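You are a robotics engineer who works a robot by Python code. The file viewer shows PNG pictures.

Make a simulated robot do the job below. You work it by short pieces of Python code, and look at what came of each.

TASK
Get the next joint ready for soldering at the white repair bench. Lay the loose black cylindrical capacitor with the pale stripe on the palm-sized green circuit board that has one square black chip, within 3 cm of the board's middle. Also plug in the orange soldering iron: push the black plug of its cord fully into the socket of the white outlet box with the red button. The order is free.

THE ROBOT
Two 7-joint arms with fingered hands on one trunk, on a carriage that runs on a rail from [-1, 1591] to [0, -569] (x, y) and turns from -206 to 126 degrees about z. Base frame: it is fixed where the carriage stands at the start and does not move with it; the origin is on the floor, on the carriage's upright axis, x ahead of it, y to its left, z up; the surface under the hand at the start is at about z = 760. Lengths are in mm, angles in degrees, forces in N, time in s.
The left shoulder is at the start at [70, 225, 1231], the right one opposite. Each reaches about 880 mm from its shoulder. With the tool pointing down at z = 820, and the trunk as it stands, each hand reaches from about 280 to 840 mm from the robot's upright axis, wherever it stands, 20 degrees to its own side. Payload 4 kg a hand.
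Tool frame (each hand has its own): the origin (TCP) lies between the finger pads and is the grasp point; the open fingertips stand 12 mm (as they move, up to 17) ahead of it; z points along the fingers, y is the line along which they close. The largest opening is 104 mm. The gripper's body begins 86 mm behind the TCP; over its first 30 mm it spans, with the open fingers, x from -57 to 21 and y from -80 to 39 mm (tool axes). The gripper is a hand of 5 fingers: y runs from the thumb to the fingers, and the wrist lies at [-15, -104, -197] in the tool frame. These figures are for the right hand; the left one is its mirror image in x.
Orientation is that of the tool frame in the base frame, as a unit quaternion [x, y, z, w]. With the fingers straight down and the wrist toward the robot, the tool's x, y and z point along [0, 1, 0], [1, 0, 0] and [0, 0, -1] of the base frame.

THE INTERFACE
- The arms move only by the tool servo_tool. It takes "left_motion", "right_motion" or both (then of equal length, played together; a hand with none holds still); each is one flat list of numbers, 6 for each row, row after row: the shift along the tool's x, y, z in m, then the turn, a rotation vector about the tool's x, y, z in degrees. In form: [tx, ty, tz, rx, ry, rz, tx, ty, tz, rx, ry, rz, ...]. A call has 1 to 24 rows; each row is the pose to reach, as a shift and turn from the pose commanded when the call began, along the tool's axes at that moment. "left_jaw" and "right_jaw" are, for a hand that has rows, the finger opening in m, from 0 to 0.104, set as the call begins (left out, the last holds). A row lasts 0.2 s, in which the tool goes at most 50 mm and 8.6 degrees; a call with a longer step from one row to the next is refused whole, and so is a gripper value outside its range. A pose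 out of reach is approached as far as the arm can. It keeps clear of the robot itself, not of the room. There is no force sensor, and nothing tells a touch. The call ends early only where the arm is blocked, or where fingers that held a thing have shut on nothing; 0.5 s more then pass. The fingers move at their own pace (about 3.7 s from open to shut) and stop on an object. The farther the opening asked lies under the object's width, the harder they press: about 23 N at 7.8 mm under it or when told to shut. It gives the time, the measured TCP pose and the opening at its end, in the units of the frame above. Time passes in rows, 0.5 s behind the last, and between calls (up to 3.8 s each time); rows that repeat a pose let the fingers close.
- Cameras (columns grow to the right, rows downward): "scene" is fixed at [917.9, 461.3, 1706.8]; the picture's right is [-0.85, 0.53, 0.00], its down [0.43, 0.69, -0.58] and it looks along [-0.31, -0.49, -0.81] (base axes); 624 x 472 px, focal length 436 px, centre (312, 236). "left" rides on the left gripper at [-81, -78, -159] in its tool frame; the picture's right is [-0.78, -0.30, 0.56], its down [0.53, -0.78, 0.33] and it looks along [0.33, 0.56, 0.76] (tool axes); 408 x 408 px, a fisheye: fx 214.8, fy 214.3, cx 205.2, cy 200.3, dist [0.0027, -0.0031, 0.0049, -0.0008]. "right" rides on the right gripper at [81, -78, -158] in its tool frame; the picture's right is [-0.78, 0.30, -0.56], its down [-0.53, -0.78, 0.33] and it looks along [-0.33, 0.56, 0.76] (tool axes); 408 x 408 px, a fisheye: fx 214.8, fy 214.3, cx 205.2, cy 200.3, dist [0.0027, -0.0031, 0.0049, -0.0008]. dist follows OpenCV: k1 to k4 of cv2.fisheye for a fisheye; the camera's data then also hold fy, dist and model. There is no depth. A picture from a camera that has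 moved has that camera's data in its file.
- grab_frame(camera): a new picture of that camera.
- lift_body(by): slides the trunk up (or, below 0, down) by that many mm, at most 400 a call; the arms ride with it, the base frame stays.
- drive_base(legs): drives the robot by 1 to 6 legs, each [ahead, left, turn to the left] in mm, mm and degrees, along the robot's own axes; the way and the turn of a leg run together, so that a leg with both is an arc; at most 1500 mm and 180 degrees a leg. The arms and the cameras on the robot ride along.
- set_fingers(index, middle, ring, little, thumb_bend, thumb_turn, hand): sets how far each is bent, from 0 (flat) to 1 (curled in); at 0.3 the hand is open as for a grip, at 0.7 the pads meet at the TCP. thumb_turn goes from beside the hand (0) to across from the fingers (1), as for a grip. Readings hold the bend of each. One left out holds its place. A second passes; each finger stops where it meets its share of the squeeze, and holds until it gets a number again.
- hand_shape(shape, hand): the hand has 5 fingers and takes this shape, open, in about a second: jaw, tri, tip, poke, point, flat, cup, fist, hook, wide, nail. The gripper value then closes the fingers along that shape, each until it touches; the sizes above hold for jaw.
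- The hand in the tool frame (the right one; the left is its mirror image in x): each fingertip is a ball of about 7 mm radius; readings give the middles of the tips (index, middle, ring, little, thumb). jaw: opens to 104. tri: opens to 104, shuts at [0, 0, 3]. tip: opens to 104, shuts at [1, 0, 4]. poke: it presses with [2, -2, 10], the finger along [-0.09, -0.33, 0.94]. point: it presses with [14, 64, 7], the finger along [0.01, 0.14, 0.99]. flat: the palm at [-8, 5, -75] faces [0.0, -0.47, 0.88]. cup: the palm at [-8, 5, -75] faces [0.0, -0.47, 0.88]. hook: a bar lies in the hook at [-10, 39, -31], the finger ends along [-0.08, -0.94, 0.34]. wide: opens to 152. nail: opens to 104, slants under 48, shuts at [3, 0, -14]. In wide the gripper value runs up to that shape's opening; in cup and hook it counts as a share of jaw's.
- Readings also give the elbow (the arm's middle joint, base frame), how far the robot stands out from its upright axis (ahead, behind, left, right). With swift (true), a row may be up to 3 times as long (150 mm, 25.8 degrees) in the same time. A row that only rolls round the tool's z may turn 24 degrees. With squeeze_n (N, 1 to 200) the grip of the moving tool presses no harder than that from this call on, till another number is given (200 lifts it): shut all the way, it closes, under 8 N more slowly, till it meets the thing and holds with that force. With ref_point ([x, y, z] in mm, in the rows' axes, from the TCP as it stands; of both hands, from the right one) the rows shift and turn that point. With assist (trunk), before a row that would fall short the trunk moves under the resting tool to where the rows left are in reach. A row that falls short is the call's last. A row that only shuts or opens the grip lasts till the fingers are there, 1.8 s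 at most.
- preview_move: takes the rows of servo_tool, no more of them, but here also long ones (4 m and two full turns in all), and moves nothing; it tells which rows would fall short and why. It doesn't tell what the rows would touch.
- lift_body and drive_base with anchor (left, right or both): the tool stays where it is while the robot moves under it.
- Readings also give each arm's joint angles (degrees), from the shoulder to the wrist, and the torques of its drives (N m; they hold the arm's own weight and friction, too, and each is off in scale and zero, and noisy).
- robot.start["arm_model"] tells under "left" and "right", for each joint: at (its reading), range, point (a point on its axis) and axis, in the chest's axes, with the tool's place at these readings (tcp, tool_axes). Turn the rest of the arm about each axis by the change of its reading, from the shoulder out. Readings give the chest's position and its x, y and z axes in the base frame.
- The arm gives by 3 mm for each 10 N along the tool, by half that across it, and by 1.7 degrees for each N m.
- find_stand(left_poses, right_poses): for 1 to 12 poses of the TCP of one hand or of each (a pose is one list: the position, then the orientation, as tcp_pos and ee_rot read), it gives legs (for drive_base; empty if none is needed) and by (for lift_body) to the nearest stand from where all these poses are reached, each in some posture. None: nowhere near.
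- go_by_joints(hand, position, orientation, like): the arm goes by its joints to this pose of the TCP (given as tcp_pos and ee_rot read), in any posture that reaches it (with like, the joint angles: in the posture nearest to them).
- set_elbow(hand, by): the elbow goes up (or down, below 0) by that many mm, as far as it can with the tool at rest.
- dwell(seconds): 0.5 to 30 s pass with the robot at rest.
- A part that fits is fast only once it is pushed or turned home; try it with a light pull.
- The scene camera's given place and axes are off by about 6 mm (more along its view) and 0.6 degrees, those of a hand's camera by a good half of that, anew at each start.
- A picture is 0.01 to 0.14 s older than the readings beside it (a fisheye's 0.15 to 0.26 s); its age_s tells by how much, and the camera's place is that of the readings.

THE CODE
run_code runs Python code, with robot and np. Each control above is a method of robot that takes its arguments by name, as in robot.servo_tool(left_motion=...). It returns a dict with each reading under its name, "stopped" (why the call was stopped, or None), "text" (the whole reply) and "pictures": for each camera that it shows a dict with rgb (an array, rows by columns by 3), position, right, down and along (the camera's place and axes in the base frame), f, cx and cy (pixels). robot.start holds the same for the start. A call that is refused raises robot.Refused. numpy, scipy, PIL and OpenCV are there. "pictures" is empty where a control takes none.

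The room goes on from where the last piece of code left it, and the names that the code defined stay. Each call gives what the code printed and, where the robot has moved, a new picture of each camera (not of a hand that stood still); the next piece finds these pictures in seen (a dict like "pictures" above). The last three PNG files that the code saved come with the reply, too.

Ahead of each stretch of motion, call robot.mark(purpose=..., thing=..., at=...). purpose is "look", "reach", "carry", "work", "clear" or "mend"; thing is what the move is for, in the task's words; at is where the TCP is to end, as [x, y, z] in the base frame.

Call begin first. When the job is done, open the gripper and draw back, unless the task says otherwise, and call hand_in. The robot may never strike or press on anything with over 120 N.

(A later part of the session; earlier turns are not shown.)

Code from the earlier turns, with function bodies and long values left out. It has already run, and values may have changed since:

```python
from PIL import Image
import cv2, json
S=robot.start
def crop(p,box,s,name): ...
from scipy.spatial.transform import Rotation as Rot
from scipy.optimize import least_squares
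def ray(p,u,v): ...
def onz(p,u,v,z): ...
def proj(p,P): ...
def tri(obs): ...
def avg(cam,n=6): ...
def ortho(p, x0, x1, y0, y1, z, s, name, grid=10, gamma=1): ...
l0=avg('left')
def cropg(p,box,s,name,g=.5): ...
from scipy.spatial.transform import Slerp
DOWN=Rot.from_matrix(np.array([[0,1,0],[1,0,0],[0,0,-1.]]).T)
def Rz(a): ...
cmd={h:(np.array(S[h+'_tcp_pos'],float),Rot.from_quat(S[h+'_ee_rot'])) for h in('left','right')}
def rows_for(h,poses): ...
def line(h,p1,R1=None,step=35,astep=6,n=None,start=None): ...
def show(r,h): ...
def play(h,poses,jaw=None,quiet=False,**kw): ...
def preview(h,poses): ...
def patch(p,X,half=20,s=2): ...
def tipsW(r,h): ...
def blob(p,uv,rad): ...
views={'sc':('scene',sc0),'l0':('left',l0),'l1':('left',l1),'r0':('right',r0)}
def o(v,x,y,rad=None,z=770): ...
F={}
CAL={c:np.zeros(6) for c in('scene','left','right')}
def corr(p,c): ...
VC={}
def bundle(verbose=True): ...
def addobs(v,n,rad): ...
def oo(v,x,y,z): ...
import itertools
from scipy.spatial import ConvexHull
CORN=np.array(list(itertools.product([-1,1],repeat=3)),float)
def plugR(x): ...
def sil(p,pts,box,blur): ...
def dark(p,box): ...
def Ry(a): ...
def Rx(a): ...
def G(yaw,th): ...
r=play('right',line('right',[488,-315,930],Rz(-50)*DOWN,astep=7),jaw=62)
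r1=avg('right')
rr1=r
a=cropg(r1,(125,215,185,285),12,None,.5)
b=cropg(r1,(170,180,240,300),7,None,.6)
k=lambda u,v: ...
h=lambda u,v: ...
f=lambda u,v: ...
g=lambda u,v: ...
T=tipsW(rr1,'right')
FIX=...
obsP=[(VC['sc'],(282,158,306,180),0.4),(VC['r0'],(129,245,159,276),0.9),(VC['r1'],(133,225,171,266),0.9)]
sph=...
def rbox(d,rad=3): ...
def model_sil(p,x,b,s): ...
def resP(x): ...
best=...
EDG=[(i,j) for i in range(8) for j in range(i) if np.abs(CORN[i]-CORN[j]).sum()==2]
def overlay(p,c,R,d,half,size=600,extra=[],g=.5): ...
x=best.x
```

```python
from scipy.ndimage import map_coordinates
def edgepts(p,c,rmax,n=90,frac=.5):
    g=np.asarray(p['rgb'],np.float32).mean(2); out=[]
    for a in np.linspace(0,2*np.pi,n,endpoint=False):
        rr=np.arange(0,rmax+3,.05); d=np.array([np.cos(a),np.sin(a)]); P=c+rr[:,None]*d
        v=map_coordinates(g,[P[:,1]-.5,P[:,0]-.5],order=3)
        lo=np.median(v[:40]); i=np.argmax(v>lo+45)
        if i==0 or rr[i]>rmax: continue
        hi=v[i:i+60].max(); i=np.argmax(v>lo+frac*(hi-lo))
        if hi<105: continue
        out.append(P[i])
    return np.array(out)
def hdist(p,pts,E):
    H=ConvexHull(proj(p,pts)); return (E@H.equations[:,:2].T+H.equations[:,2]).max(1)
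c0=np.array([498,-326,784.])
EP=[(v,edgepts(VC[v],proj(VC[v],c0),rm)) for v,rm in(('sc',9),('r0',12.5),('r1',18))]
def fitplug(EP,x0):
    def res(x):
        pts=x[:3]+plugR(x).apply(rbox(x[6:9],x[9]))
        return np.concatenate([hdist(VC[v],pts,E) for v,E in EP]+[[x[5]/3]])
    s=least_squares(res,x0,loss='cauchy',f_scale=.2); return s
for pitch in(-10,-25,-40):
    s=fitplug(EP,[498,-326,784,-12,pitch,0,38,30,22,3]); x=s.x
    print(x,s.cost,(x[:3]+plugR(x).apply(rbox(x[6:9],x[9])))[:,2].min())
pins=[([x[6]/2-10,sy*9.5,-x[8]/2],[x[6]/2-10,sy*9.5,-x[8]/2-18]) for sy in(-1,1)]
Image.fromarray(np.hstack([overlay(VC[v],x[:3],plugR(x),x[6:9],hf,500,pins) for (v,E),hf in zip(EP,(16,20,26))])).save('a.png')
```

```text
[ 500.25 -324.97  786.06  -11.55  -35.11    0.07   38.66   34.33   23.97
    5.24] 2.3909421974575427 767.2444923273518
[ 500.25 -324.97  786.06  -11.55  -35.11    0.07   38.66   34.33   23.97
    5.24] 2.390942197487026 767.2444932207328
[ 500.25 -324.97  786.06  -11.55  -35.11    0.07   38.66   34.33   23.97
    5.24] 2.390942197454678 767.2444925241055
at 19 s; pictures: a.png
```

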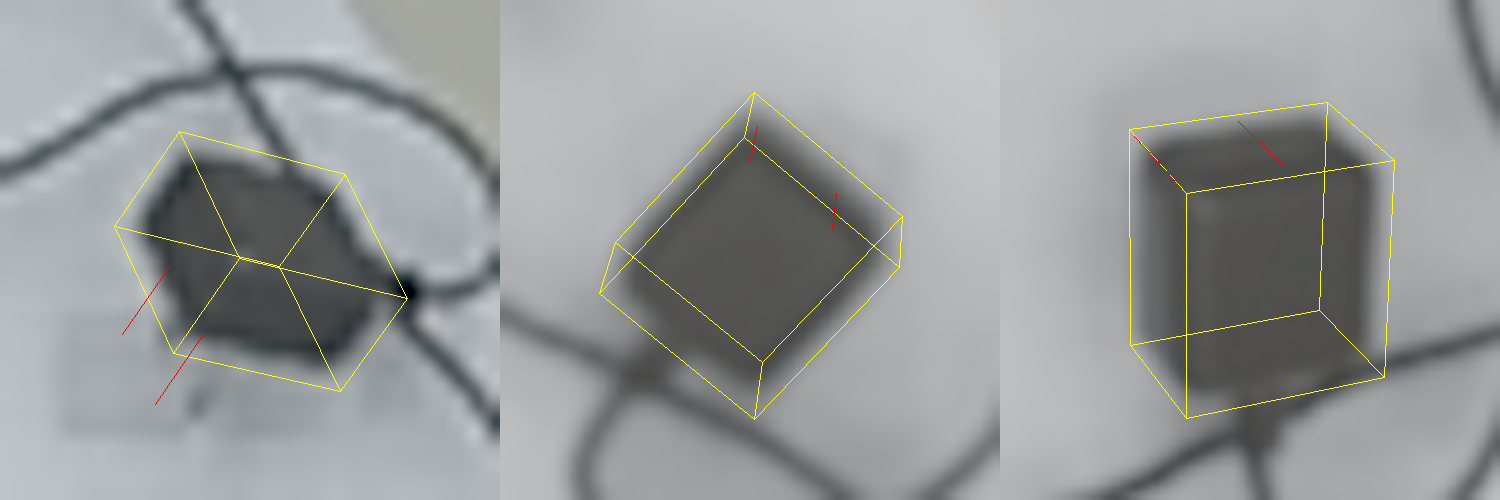

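```python
xp=x.copy(); Rg=G(-11.5,10)
nb=plugR(xp).apply([0,0,1]); tz=Rg.apply([0,0,1])
Tg=xp[:3]+2*nb-Rg.apply([0,-1,3]); print(Tg)
pre=Tg-50*tz
P=line('right',pre,Rg,astep=7); print(len(P))
preview('right',P+[(Tg,Rg),(Tg+[10,0,60],Rg),([620,-380,850],G(-5,45)),([730,-414,822],G(0,65)),([775,-414,822],G(0,65))])
# arm model
AM=S['arm_model']
def fk(h,q):
    m=AM[h]; R=Rot.identity(); t=np.zeros(3); pts=[]
    for i in range(7):
        p=np.array(m['point'][i]); Ri=Rot.from_rotvec(np.array(m['axis'][i])*(q[i]-m['at'][i]),degrees=True)
        pts.append((R.apply(p)+t,R.apply(m['axis'][i])))
        t=t+R.apply(p-Ri.apply(p)); R=R*Ri
    return R.apply(m['tcp'])+t+[0,0,1231],R*Rot.from_matrix(np.array(m['tool_axes']).T),pts
print(fk('right',rr1['right_joint angles'])[0],fk('right',rr1['right_joint angles'])[1].as_quat())
```

```text
[ 498.41 -325.62  790.65]
10
every row is in reach
right fingertips at the last pose, as now bent (base frame): [[782.0, -452.0, 829.0], [775.0, -452.0, 813.0], [714.0, -407.0, 823.0], [703.0, -406.0, 816.0], [778.0, -375.0, 822.0]]
[ 486.5  -313.36  929.38] [ 0.94  0.34  0.   -0.  ]
at 19 s; pictures: scene
```

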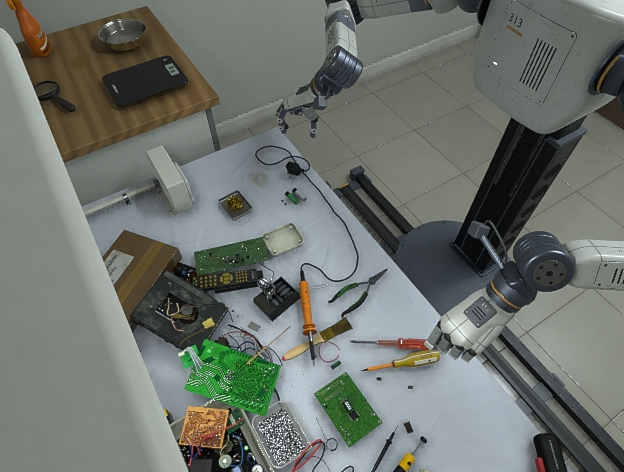

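```python
r=play('right',P,jaw=56)
r2=avg('right'); rr2=r; sc2=avg('scene')
q=corr(r2,'right')
pins=[([0,sy*9.5,-x[8]/2],[0,sy*9.5,-x[8]/2-18]) for sy in(-1,1)]
a=overlay(q,xp[:3],plugR(xp),xp[6:9],36,720,pins); u,v=proj(q,xp[:3]).astype(int)
Image.fromarray(np.hstack([a,cropg(r2,(u-36,v-36,u+36,v+36),10,None,.6)])).save('a.png')
```

```text
stopped None
clock 21.3
right_tcp_pos [490.6, -324.7, 840.4]
right_ee_rot [0.991, -0.098, 0.088, 0.007]
right_gripper_width 55.4
right_bend [0.49, 0.49, 0.95, 0.96, 0.48, 1.0]
right_fingertips [[9.1, 34.6, 4.2], [-8.9, 35.4, 4.1], [-24.9, -7.8, -54.6], [-36.0, -8.4, -62.3], [0.5, -35.6, 2.8]]
right_joint angles [62.2, 48.1, -88.8, 103.6, -134.1, 107.7, -17.6]
right_joint torques [12.04, 2.31, 6.69, 1.41, -0.37, 0.8, 0.0]
right_elbow [283.6, -466.1, 1117.2]
chest position [-0.5, 0.4, 1230.9]
cmd [ 489.91 -323.89  839.89] [0.9912, -0.0998, 0.0867, 0.0087]
at 21 s; pictures: scene, right, a.png
```

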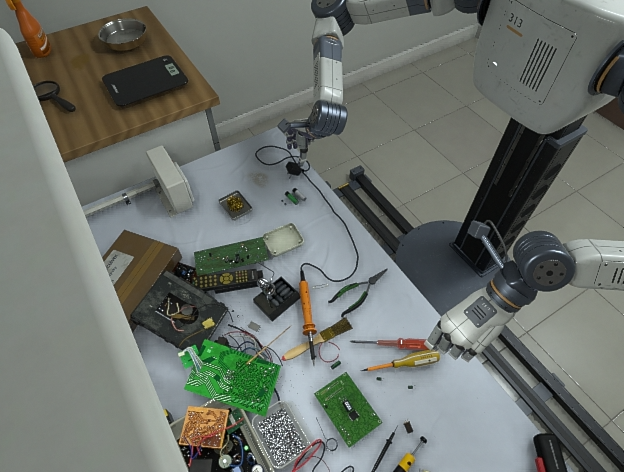

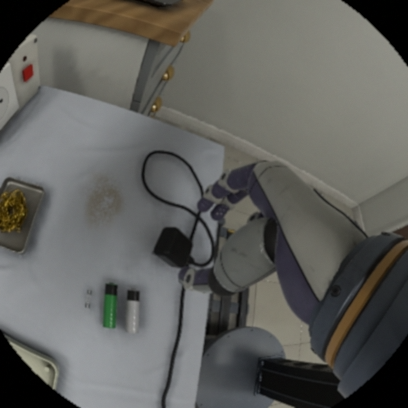

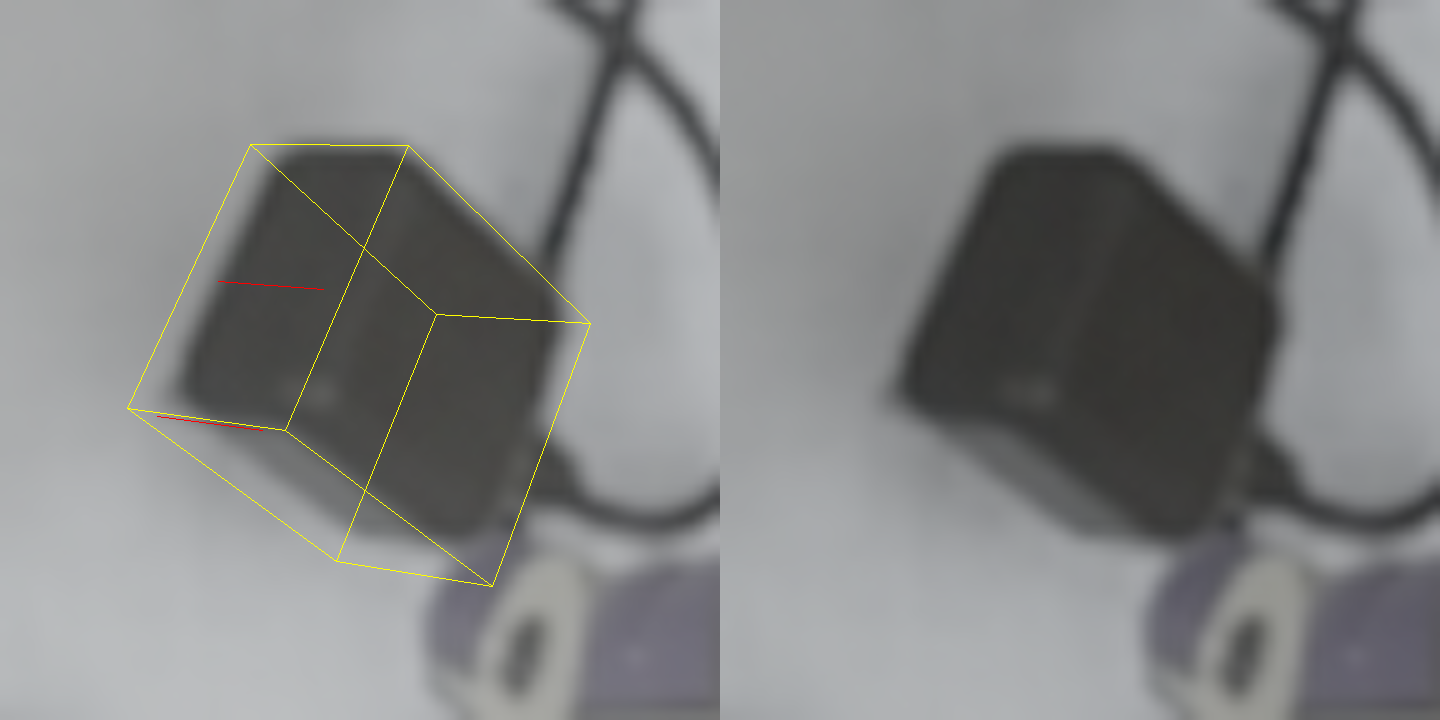

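```python
views['r2']=('right',r2)
addobs('r2','s1',4.5);addobs('r2','s2',4.5)
F['led']=[('r1',blob(r1,k(783,422),4)),('r2',blob(r2,(25,58),4))]
F['scTR']=[('r1',blob(r1,k(923,383),2.6))]; del F['scTR']
PT=bundle(False); print(CAL)
for n in('s1','s2','led','hL','hR','box2','box3'): print(n,PT[n],[(v,np.round(proj(VC[v],PT[n])-uv,1).tolist()) for v,uv in F[n]])
EP=[(v,edgepts(VC[v],proj(VC[v],xp[:3]),rm)) for v,rm in(('sc',9),('r0',12.5),('r1',18),('r2',24))]
s=fitplug(EP,xp); x=s.x; print(x,s.cost)
ims=[]
for (v,E),hf in zip(EP,(16,20,26,32)):
    im=overlay(VC[v],x[:3],plugR(x),x[6:9],hf,560,pins); u,v_=proj(VC[v],x[:3]).astype(int)
    for e in E: cv2.circle(im,tuple(((e-[u-hf,v_-hf])*560/2/hf).astype(int).tolist()),2,(0,255,0),-1)
    uv=proj(VC[v],x[:3]+plugR(x).apply(rbox(x[6:9],x[9]))); H=ConvexHull(uv)
    cv2.polylines(im,[((uv[H.vertices]-[u-hf,v_-hf])*560/2/hf).astype(np.int32)],True,(255,0,255),1)
    ims.append(im)
Image.fromarray(np.vstack([np.hstack(ims[:2]),np.hstack(ims[2:])])).save('a.png')
xp=x.copy(); Rg=G(xp[3],-xp[4]-29)
nb=plugR(xp).apply([0,0,1]); Tg=xp[:3]+1.5*nb-Rg.apply([0,-.5,3]); print(Tg)
preview('right',[(Tg,Rg),(Tg+[10,0,60],Rg),([620,-380,850],G(-5,45)),([730,-414,822],G(0,61)),([775,-414,822],G(0,61))])
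```

```text
{'scene': array([-1.29,  2.79,  2.05, -0.23, -0.31,  0.36]), 'left': array([ 1.48, -0.88, -0.44, -0.11, -0.07,  0.1 ]), 'right': array([ 0.21, -0.94, -2.28,  0.15,  0.02, -0.05])}
s1 [ 579.23 -254.26  763.3 ] [('sc', [0.1, 0.1]), ('r0', [0.0, -0.1]), ('r1', [0.4, 0.1]), ('r2', [-0.2, 0.1])]
s2 [ 578.   -239.72  763.95] [('sc', [0.0, 0.0]), ('r0', [-0.1, -0.1]), ('r1', [0.2, 0.0]), ('r2', [-0.0, 0.0])]
led [ 789.12 -484.31  851.29] [('r1', [-0.1, -0.0]), ('r2', [0.0, -0.0])]
hL [ 788.47 -404.89  819.69] [('l0', [-0.0, -0.0]), ('r1', [-0.0, 0.0])]
hR [ 788.34 -423.57  819.28] [('l0', [0.0, 0.2]), ('r1', [0.0, -0.1])]
box2 [ 798.86 -369.8   868.54] [('sc', [0.3, 0.5]), ('r0', [0.7, -0.7]), ('l0', [0.2, -0.5]), ('r1', [-0.0, 0.5])]
box3 [ 799.41 -524.57  869.73] [('sc', [0.0, 0.1]), ('r1', [0.1, -0.0])]
[ 499.73 -325.37  785.76  -11.11  -35.02   -0.02   37.85   34.25   24.08
    4.94] 3.2105625022344295
[ 498.48 -325.63  789.97]
every row is in reach
right fingertips at the last pose, as now bent (base frame): [[783.0, -448.0, 829.0], [774.0, -449.0, 813.0], [715.0, -406.0, 828.0], [703.0, -406.0, 821.0], [777.0, -378.0, 822.0]]
at 21 s; pictures: scene, a.png
```

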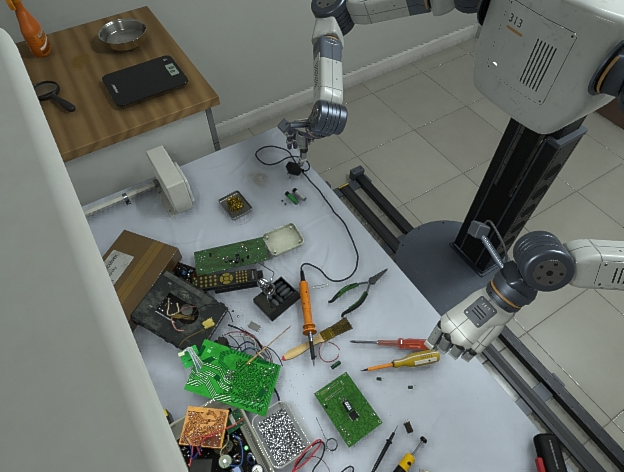

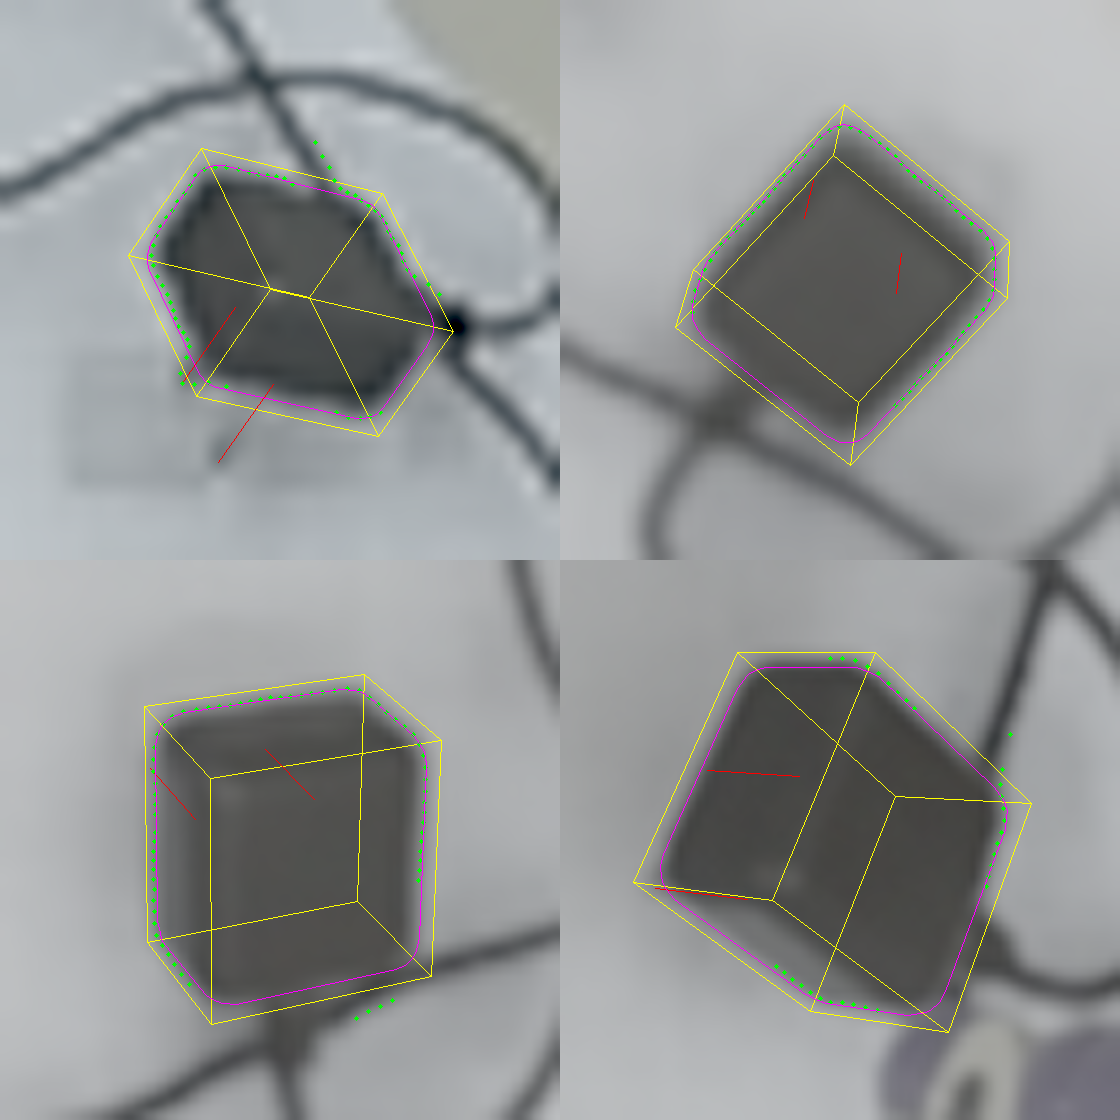

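```python
r=play('right',line('right',Tg-[.5,-.5,.5],Rg,n=4))
r3=avg('right'); rr3=r
q=corr(r3,'right')
a=overlay(q,xp[:3],plugR(xp),xp[6:9],45,720,pins); u,v=proj(q,xp[:3]).astype(int)
Image.fromarray(np.hstack([a,cropg(r3,(u-45,v-45,u+45,v+45),8,None,.6)])).save('a.png')
print(plugR(xp).inv().apply(tipsW(r,'right')-xp[:3]))
```

```text
stopped None
clock 22.5
right_tcp_pos [498.7, -324.5, 788.8]
right_ee_rot [0.994, -0.097, 0.052, 0.006]
right_gripper_width 55.4
right_bend [0.49, 0.49, 0.95, 0.96, 0.48, 1.0]
right_fingertips [[9.1, 34.6, 4.2], [-8.9, 35.4, 4.1], [-24.9, -7.8, -54.6], [-36.0, -8.4, -62.3], [0.5, -35.6, 2.8]]
right_joint angles [62.2, 43.7, -94.2, 93.4, -131.8, 101.0, -20.1]
right_joint torques [13.27, 2.95, 5.96, 1.69, -0.49, 0.71, 0.02]
right_elbow [298.7, -447.3, 1107.6]
chest position [-0.1, 0.6, 1230.6]
cmd [ 497.98 -325.13  789.47] [0.9939, -0.0966, 0.0523, 0.0051]
[[  6.71 -33.96  -4.86]
 [ -8.98 -34.75   3.96]
 [  5.49   8.55  62.98]
 [ -0.48   9.17  75.09]
 [ -0.16  36.25   0.42]]
at 23 s; pictures: scene, right, a.png
```

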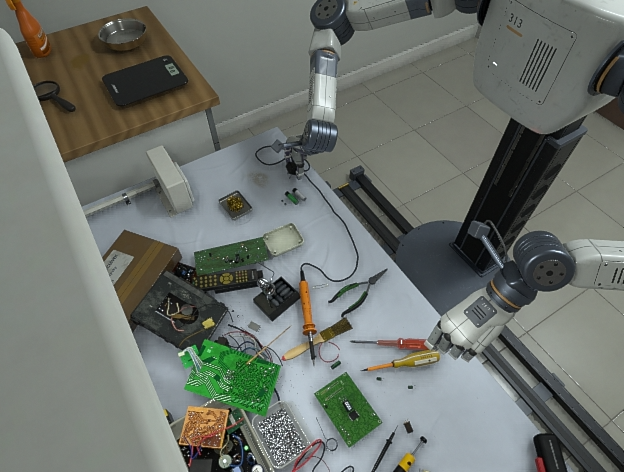

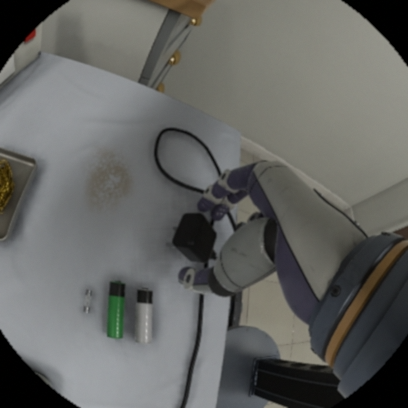

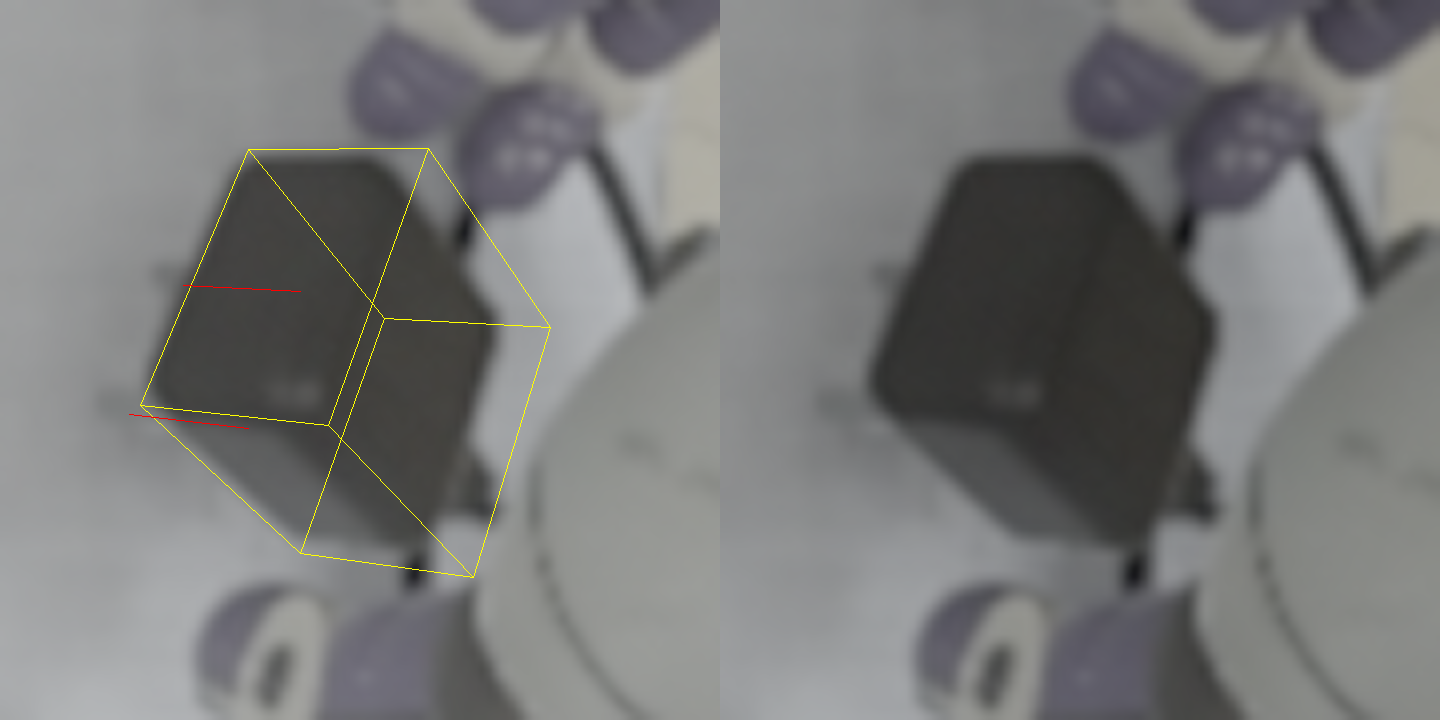

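```python
r=play('right',[cmd['right']],jaw=0,squeeze_n=200)
r4=avg('right'); rr4=r
print(robot.grab_frame(camera='right')['text'].split('right_tcp_pos')[1][:600])
q=corr(r4,'right')
a=overlay(q,xp[:3],plugR(xp),xp[6:9],45,720,pins); u,v=proj(q,xp[:3]).astype(int)
Image.fromarray(np.hstack([a,cropg(r4,(u-45,v-45,u+45,v+45),8,None,.6)])).save('a.png')
print(plugR(xp).inv().apply(tipsW(r,'right')-xp[:3]))
```

```text
stopped None
clock 24.3
right_tcp_pos [498.4, -324.8, 789.2]
right_ee_rot [0.994, -0.098, 0.052, 0.007]
right_gripper_width 26.6
right_bend [0.59, 0.59, 0.98, 0.99, 0.58, 1.0]
right_fingertips [[9.1, 20.6, 3.5], [-9.1, 20.7, 4.0], [-24.6, -6.7, -60.4], [-36.4, -7.4, -65.9], [-0.2, -23.7, 3.6]]
right_joint angles [62.2, 43.8, -94.2, 93.5, -131.9, 101.0, -20.1]
right_joint torques [13.19, 2.4, 6.17, 1.76, -0.38, 0.74, -0.03]
right_elbow [295.7, -448.6, 1107.5]
chest position [-0.4, 0.5, 1230.6]
cmd [ 497.98 -325.13  789.47] [0.9939, -0.0966, 0.0523, 0.0051]
Traceback (most recent call last):
  File "code25", line 4, in <module>
    print(robot.grab_frame(camera='right')['text'].split('right_tcp_pos')[1][:600])
          ~~~~~~~~~~~~~~~~~~~~~~~~~~~~~~~~~~~~~~~~~~~~~~~~~~~~~~~~~~~~~~~^^^
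IndexError: list index out of range
at 24 s; pictures: scene, right
```

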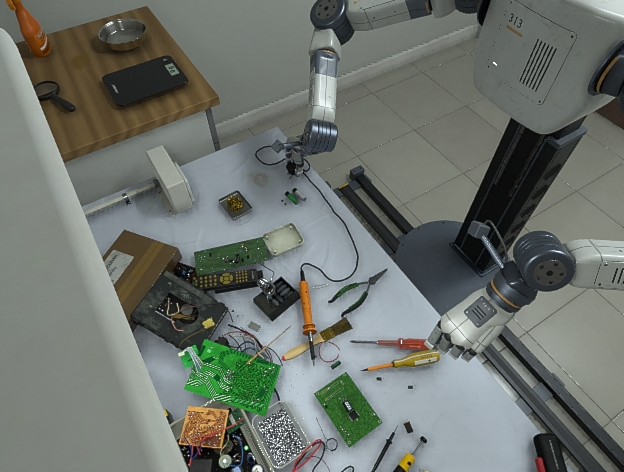

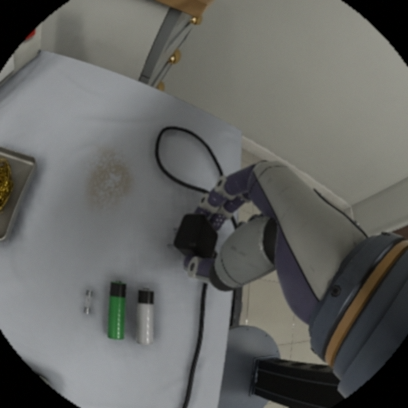

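```python
q=corr(r4,'right')
a=overlay(q,xp[:3],plugR(xp),xp[6:9],45,720,pins); u,v=proj(q,xp[:3]).astype(int)
Image.fromarray(np.hstack([a,cropg(r4,(u-45,v-45,u+45,v+45),8,None,.6)])).save('a.png')
print(plugR(xp).inv().apply(tipsW(rr4,'right')-xp[:3]))
ortho(VC['sc'],400,860,-560,120,763,1.8,'b.png',40,.8)
```

```text
[[  7.07 -20.33  -3.75]
 [ -9.09 -20.39   4.64]
 [  8.59   7.28  68.35]
 [  0.94   8.03  78.88]
 [ -1.1   23.99   0.47]]
at 24 s; pictures: a.png, b.png
```

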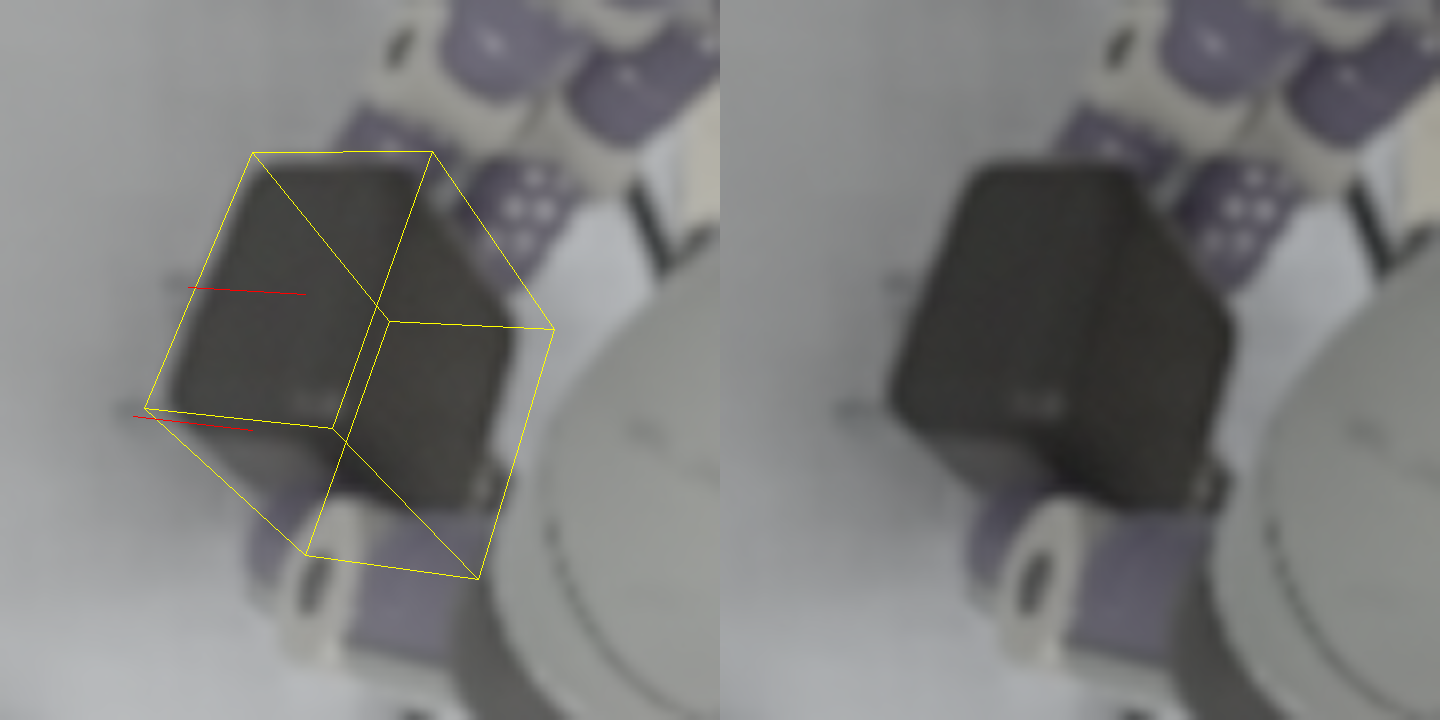

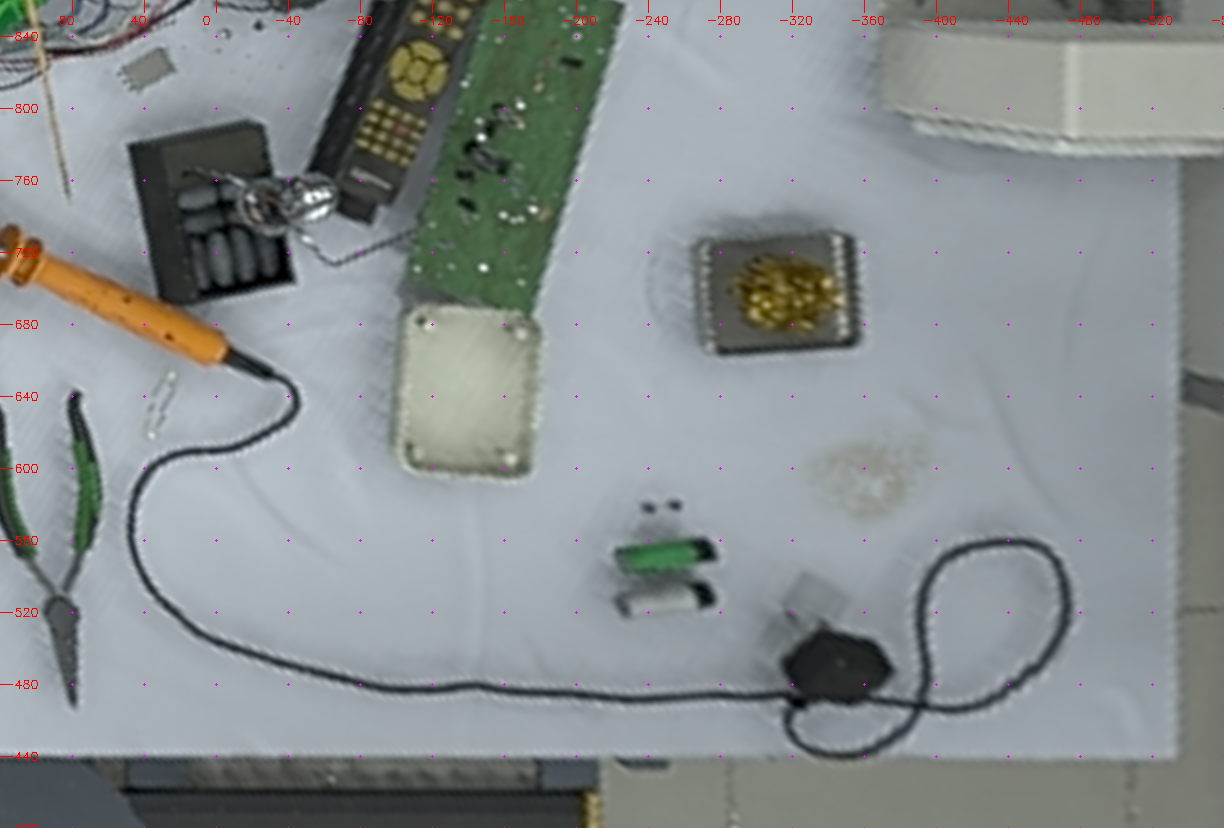

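```python
from scipy.interpolate import CubicSpline
def pose(r,h='right'): return np.array(r[h+'_tcp_pos']),Rot.from_quat(r[h+'_ee_rot'])
tp,tR=pose(rr4)
inP=tR.inv().apply(xp[:3]-tp); inR=tR.inv()*plugR(xp); print(inP,inR.as_matrix())
Rplug_goal=Ry(-90)
Rins=Rplug_goal*inR.inv(); print(Rins.as_matrix().T)
robot.mark(purpose='carry',thing='black plug of the soldering iron',at=[750,-414,822])
p0,R0=cmd['right']
cs=CubicSpline([0,.25,.62,1],[p0,p0+[8,-6,42],[570,-385,848],[670,-412,832]])
n=14; t=np.arange(1,n+1)/n; sl=Slerp([0,1],Rot.concatenate([R0,Rins]))
P=[(cs(k),sl(np.clip((k-.12)/.88,0,1))) for k in t]
print(np.array([p for p,_ in P]))
r=play('right',P)
r5=avg('right'); rr5=r; sc5=avg('scene')
crop(r5,(0,0,408,408),3,'a.png'); cropg(sc5,(130,100,340,260),6,'b.png',.8)
```

```text
[1.05 0.28 3.57] [[ 0.87 -0.   -0.49]
 [-0.   -1.    0.  ]
 [-0.49 -0.   -0.87]]
[[ 0.49 -0.    0.87]
 [-0.   -1.   -0.  ]
 [ 0.87 -0.   -0.49]]
[[ 496.62 -322.28  804.59]
 [ 498.29 -323.4   817.13]
 [ 502.77 -327.86  827.26]
 [ 509.81 -335.    835.16]
 [ 519.19 -344.18  841.03]
 [ 530.68 -354.76  845.03]
 [ 544.02 -366.08  847.36]
 [ 559.   -377.5   848.19]
 [ 575.38 -388.38  847.72]
 [ 592.92 -398.07  846.11]
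 [ 611.38 -405.92  843.55]
 [ 630.54 -411.29  840.22]
 [ 650.16 -413.53  836.31]
 [ 670.   -412.    832.  ]]
stopped None
clock 27.6
right_tcp_pos [670.0, -412.2, 832.7]
right_ee_rot [0.861, -0.002, 0.509, 0.0]
right_gripper_width 26.8
right_bend [0.59, 0.59, 1.0, 1.0, 0.58, 1.0]
right_fingertips [[9.1, 20.6, 3.5], [-9.1, 20.7, 4.0], [-25.1, -5.1, -66.0], [-36.7, -5.5, -71.6], [-0.2, -23.7, 3.6]]
right_joint angles [84.8, 34.0, -146.7, 79.7, -164.2, 67.5, 38.5]
right_joint torques [15.73, 0.75, 4.14, -2.12, -0.6, 1.14, -0.13]
right_elbow [356.1, -408.2, 1185.9]
chest position [-0.4, 0.5, 1231.0]
cmd [ 670. -412.  832.] [0.8617, -0.002, 0.5074, 0.001]
at 28 s; pictures: scene, right, a.png, b.png
```

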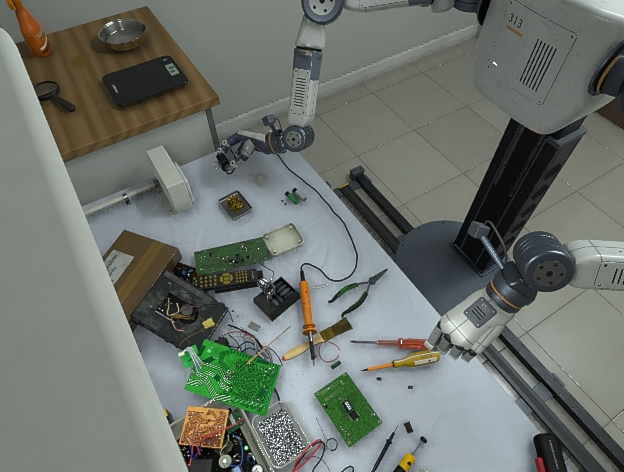

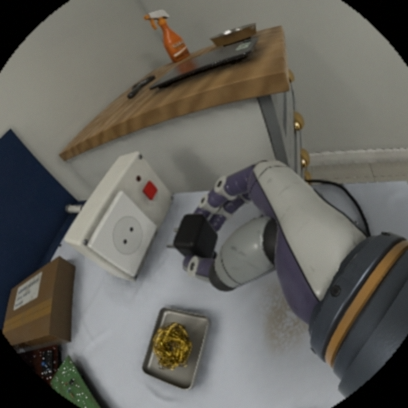

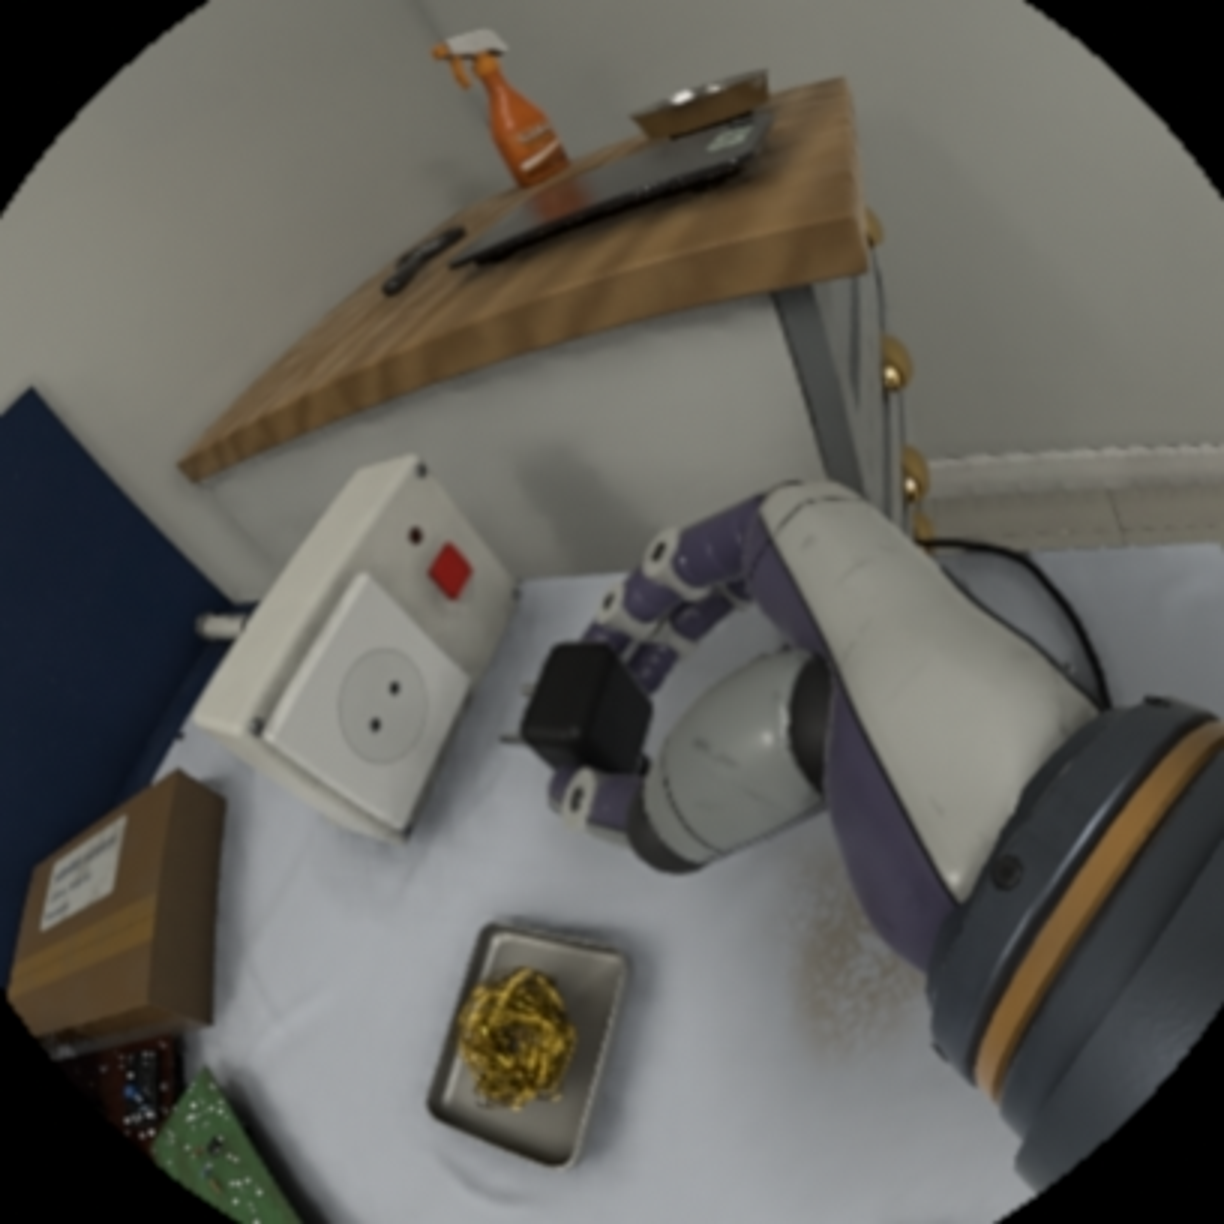

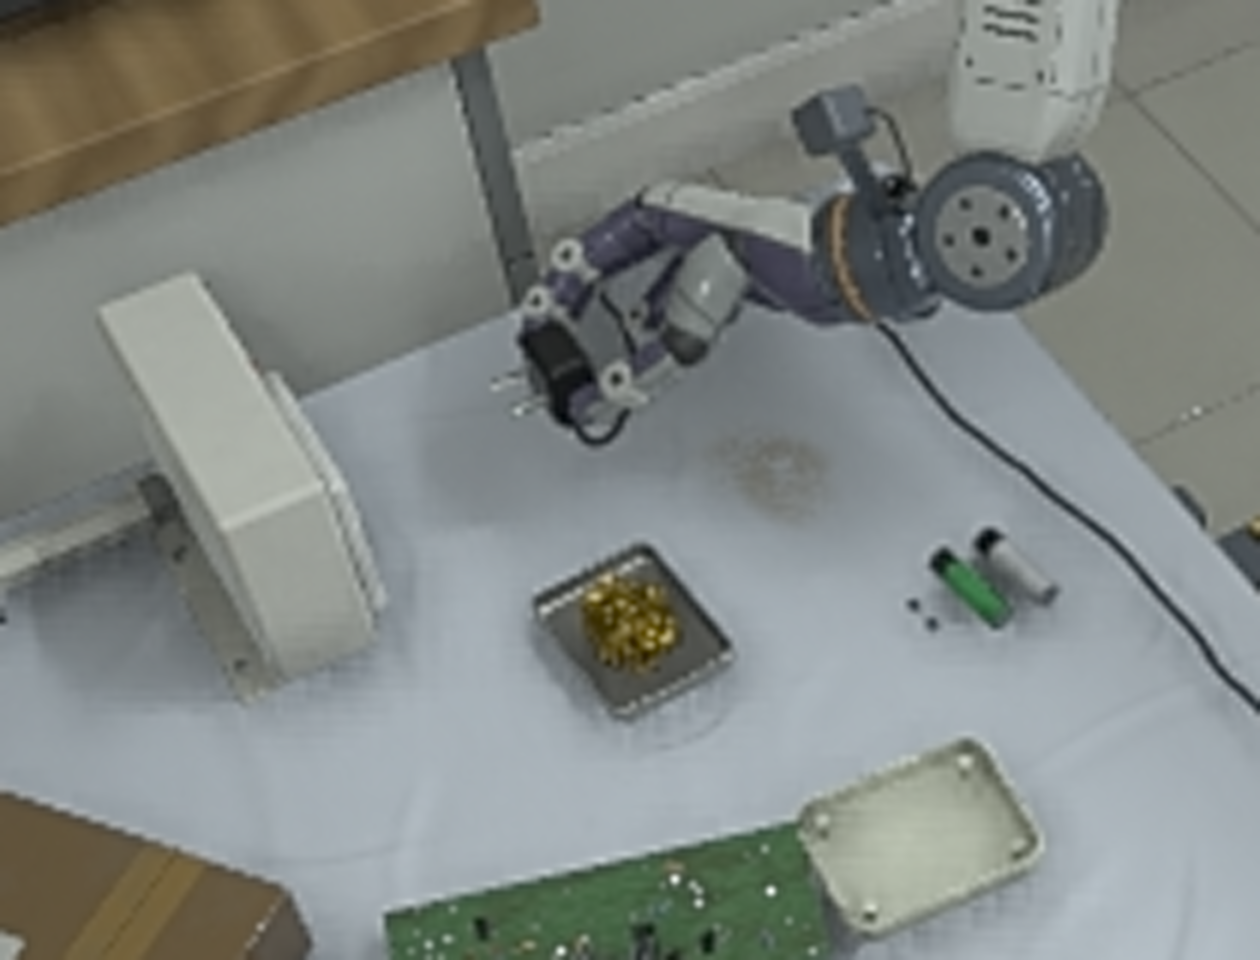

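```python
views['r5']=('right',r5)
F['hL'].append(('r5',blob(r5,(375/3,724/3),4)));F['hR'].append(('r5',blob(r5,(394/3,688/3),4)))
F['led'].append(('r5',blob(r5,(415/3,536/3),5)));F['scTL'].append(('r5',blob(r5,(257/3,725/3),4)))
F['scTR']=[('r1',blob(r1,k(923,383),2.6)),('r5',blob(r5,(422/3,469/3),3.2)),('r2',blob(r2,(35,37),2.5))]
F['scBL']=[('r1',k(160,642)),('r5',np.array([407/3,830/3]))]
F['scBR']=[('r1',k(714,648)),('r5',np.array([516.5/3,594/3]))]
PT=bundle(False); print(CAL)
for n in('s1','led','hL','hR','scTL','scTR','scBL','scBR','box2','box3'): print(n,PT[n],[(v,np.round(proj(VC[v],PT[n])-uv,1).tolist()) for v,uv in F[n]])
tp,tR=pose(rr5); q=corr(r5,'right'); D=np.array([38,34,24.])
pins=[([0,sy*9.5,-12],[0,sy*9.5,-31]) for sy in(-1,1)]
c=tp+tR.apply(inP); u,v=proj(q,c).astype(int)
a=overlay(q,c,tR*inR,D,40,720,pins)
Image.fromarray(np.hstack([a,cropg(r5,(u-40,v-40,u+40,v+40),9,None,.6)])).save('a.png')
q=dict(VC['sc']); q['rgb']=sc5['rgb']; u,v=proj(q,c).astype(int)
Image.fromarray(np.hstack([overlay(q,c,tR*inR,D,20,720,pins),cropg(sc5,(u-20,v-20,u+20,v+20),18,None,.7)])).save('b.png')
cropg(r5,(55,145,185,290),7,'c.png',1)
preview('right',[([x_,-414,822],Rins) for x_ in(700,730,750,775,790)])
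lo=np.array(AM['right']['range'])[:,0];hi=np.array(AM['right']['range'])[:,1]
def ik(p,R,q0,fix=None,off=(0,0,0)):
    def res(q):
        a,b,_=fk('right',q); r=list(a+off-p)+list((b*R.inv()).as_rotvec()*300)
        if fix: r.append(q[fix[0]]-fix[1])
        return np.r_[r,(q-q0)*.001]
    s=least_squares(res,q0); return s.x,s.cost
q5=np.array(rr5['right_joint angles'])
for X in([670,-412,832],[775,-414,822]):
  q0=q5
  for j3 in(-147,-135,-120,-100,-80,-60,-40,-20):
    q0,c_=ik(np.array(X,float),Rins,q0,(2,j3)); print(X,q0,round(c_,2),fk('right',q0)[2][3][0])
```

```text
{'scene': array([-1.39,  2.58,  1.38, -0.2 , -0.31,  0.41]), 'left': array([ 1.41, -1.06, -1.01, -0.07, -0.05,  0.09]), 'right': array([ 0.19, -0.28, -2.6 ,  0.18,  0.12,  0.03])}
s1 [ 578.93 -254.42  764.43] [('sc', [0.1, 0.1]), ('r0', [-0.0, -0.1]), ('r1', [0.4, 0.1]), ('r2', [-0.2, 0.1])]
led [ 797.01 -493.1   845.84] [('r1', [0.1, -0.1]), ('r2', [0.0, -0.0]), ('r5', [0.0, 0.1])]
hL [ 788.13 -405.25  820.61] [('l0', [0.0, -0.0]), ('r1', [-0.0, 0.0]), ('r5', [-0.0, -0.0])]
hR [ 788.43 -424.38  820.12] [('l0', [-0.0, 0.1]), ('r1', [0.1, -0.2]), ('r5', [0.1, 0.1])]
scTL [ 797.66 -376.37  864.44] [('r1', [0.0, -0.2]), ('r0', [-0.0, 0.5]), ('l0', [-0.1, -0.0]), ('r5', [-0.0, 0.0])]
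scTR [ 798.77 -522.63  862.36] [('r1', [-0.0, -0.2]), ('r5', [0.0, 0.1]), ('r2', [0.1, -0.0])]
scBL [ 798.14 -375.54  769.76] [('r1', [-0.0, 0.2]), ('r5', [-0.1, -0.1])]
scBR [ 800.18 -522.43  767.05] [('r1', [0.0, -0.0]), ('r5', [0.0, 0.0])]
box2 [ 798.5  -370.15  869.46] [('sc', [0.3, 0.5]), ('r0', [0.7, -0.7]), ('l0', [0.3, -0.5]), ('r1', [-0.0, 0.5])]
box3 [ 798.92 -524.94  870.9 ] [('sc', [0.0, 0.1]), ('r1', [0.1, -0.0])]
every row is in reach
right fingertips at the last pose, as now bent (base frame): [[798.0, -435.0, 829.0], [789.0, -435.0, 813.0], [720.0, -409.0, 833.0], [710.0, -409.0, 825.0], [793.0, -390.0, 822.0]]
[670, -412, 832] [  84.92   33.74 -147.     79.62 -163.67   67.42   38.39] 0.0 [ 356.19 -404.75  -42.33]
[670, -412, 832] [  79.48   39.14 -135.     79.62 -169.24   69.15   30.69] 0.0 [ 335.49 -428.62  -63.68]
[670, -412, 832] [  71.4    43.79 -120.     79.62 -175.54   70.22   22.14] 0.0 [ 310.8  -447.79  -91.58]
[670, -412, 832] [  59.34   46.89 -100.     79.62 -183.06   70.33   12.  ] 0.0 [ 280.48 -459.76 -128.8 ]
[670, -412, 832] [  46.8    46.89  -80.     79.62 -190.15   69.29    2.39] 0.0 [ 252.24 -459.77 -166.37]
[670, -412, 832] [  34.73   43.8   -60.     79.62 -197.38   67.01   -7.6 ] 0.0 [ 224.89 -447.82 -205.82]
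[670, -412, 832] [  24.25   37.08  -40.     79.62 -205.24   62.98  -18.94] 0.0 [ 198.59 -419.78 -248.05]
[670, -412, 832] [  16.82   26.09  -20.     79.62 -213.83   56.33  -32.47] 0.0 [ 177.24 -368.42 -289.71]
[775, -414, 822] [  76.64   20.51 -147.     45.34 -150.44   48.16   28.94] 0.0 [ 379.66 -333.92  -90.83]
[775, -414, 822] [  73.66   23.92 -135.     45.34 -157.59   50.2    23.42] 0.0 [ 369.78 -349.89 -102.65]
[775, -414, 822] [  69.06   27.11 -120.     45.34 -166.21   51.92   16.63] 0.0 [ 356.47 -364.48 -120.35]
[775, -414, 822] [  61.94   29.39 -100.     45.34 -177.27   52.94    7.79] 0.0 [ 338.31 -374.7  -146.98]
[775, -414, 822] [  54.42   29.39  -80.     45.34 -188.14   52.61   -0.92] 0.0 [ 320.82 -374.71 -175.16]
[775, -414, 822] [  47.29   27.11  -60.     45.34 -199.17   50.93   -9.68] 0.0 [ 305.   -364.52 -203.25]
[775, -414, 822] [  41.36   22.59  -40.     45.35 -210.69   47.79  -18.59] 0.0 [ 292.23 -343.75 -229.17]
[775, -414, 822] [  37.39   16.1   -20.     45.35 -222.9    43.02  -27.53] 0.0 [ 284.47 -312.74 -249.61]
at 28 s; pictures: scene, a.png, b.png, c.png
```

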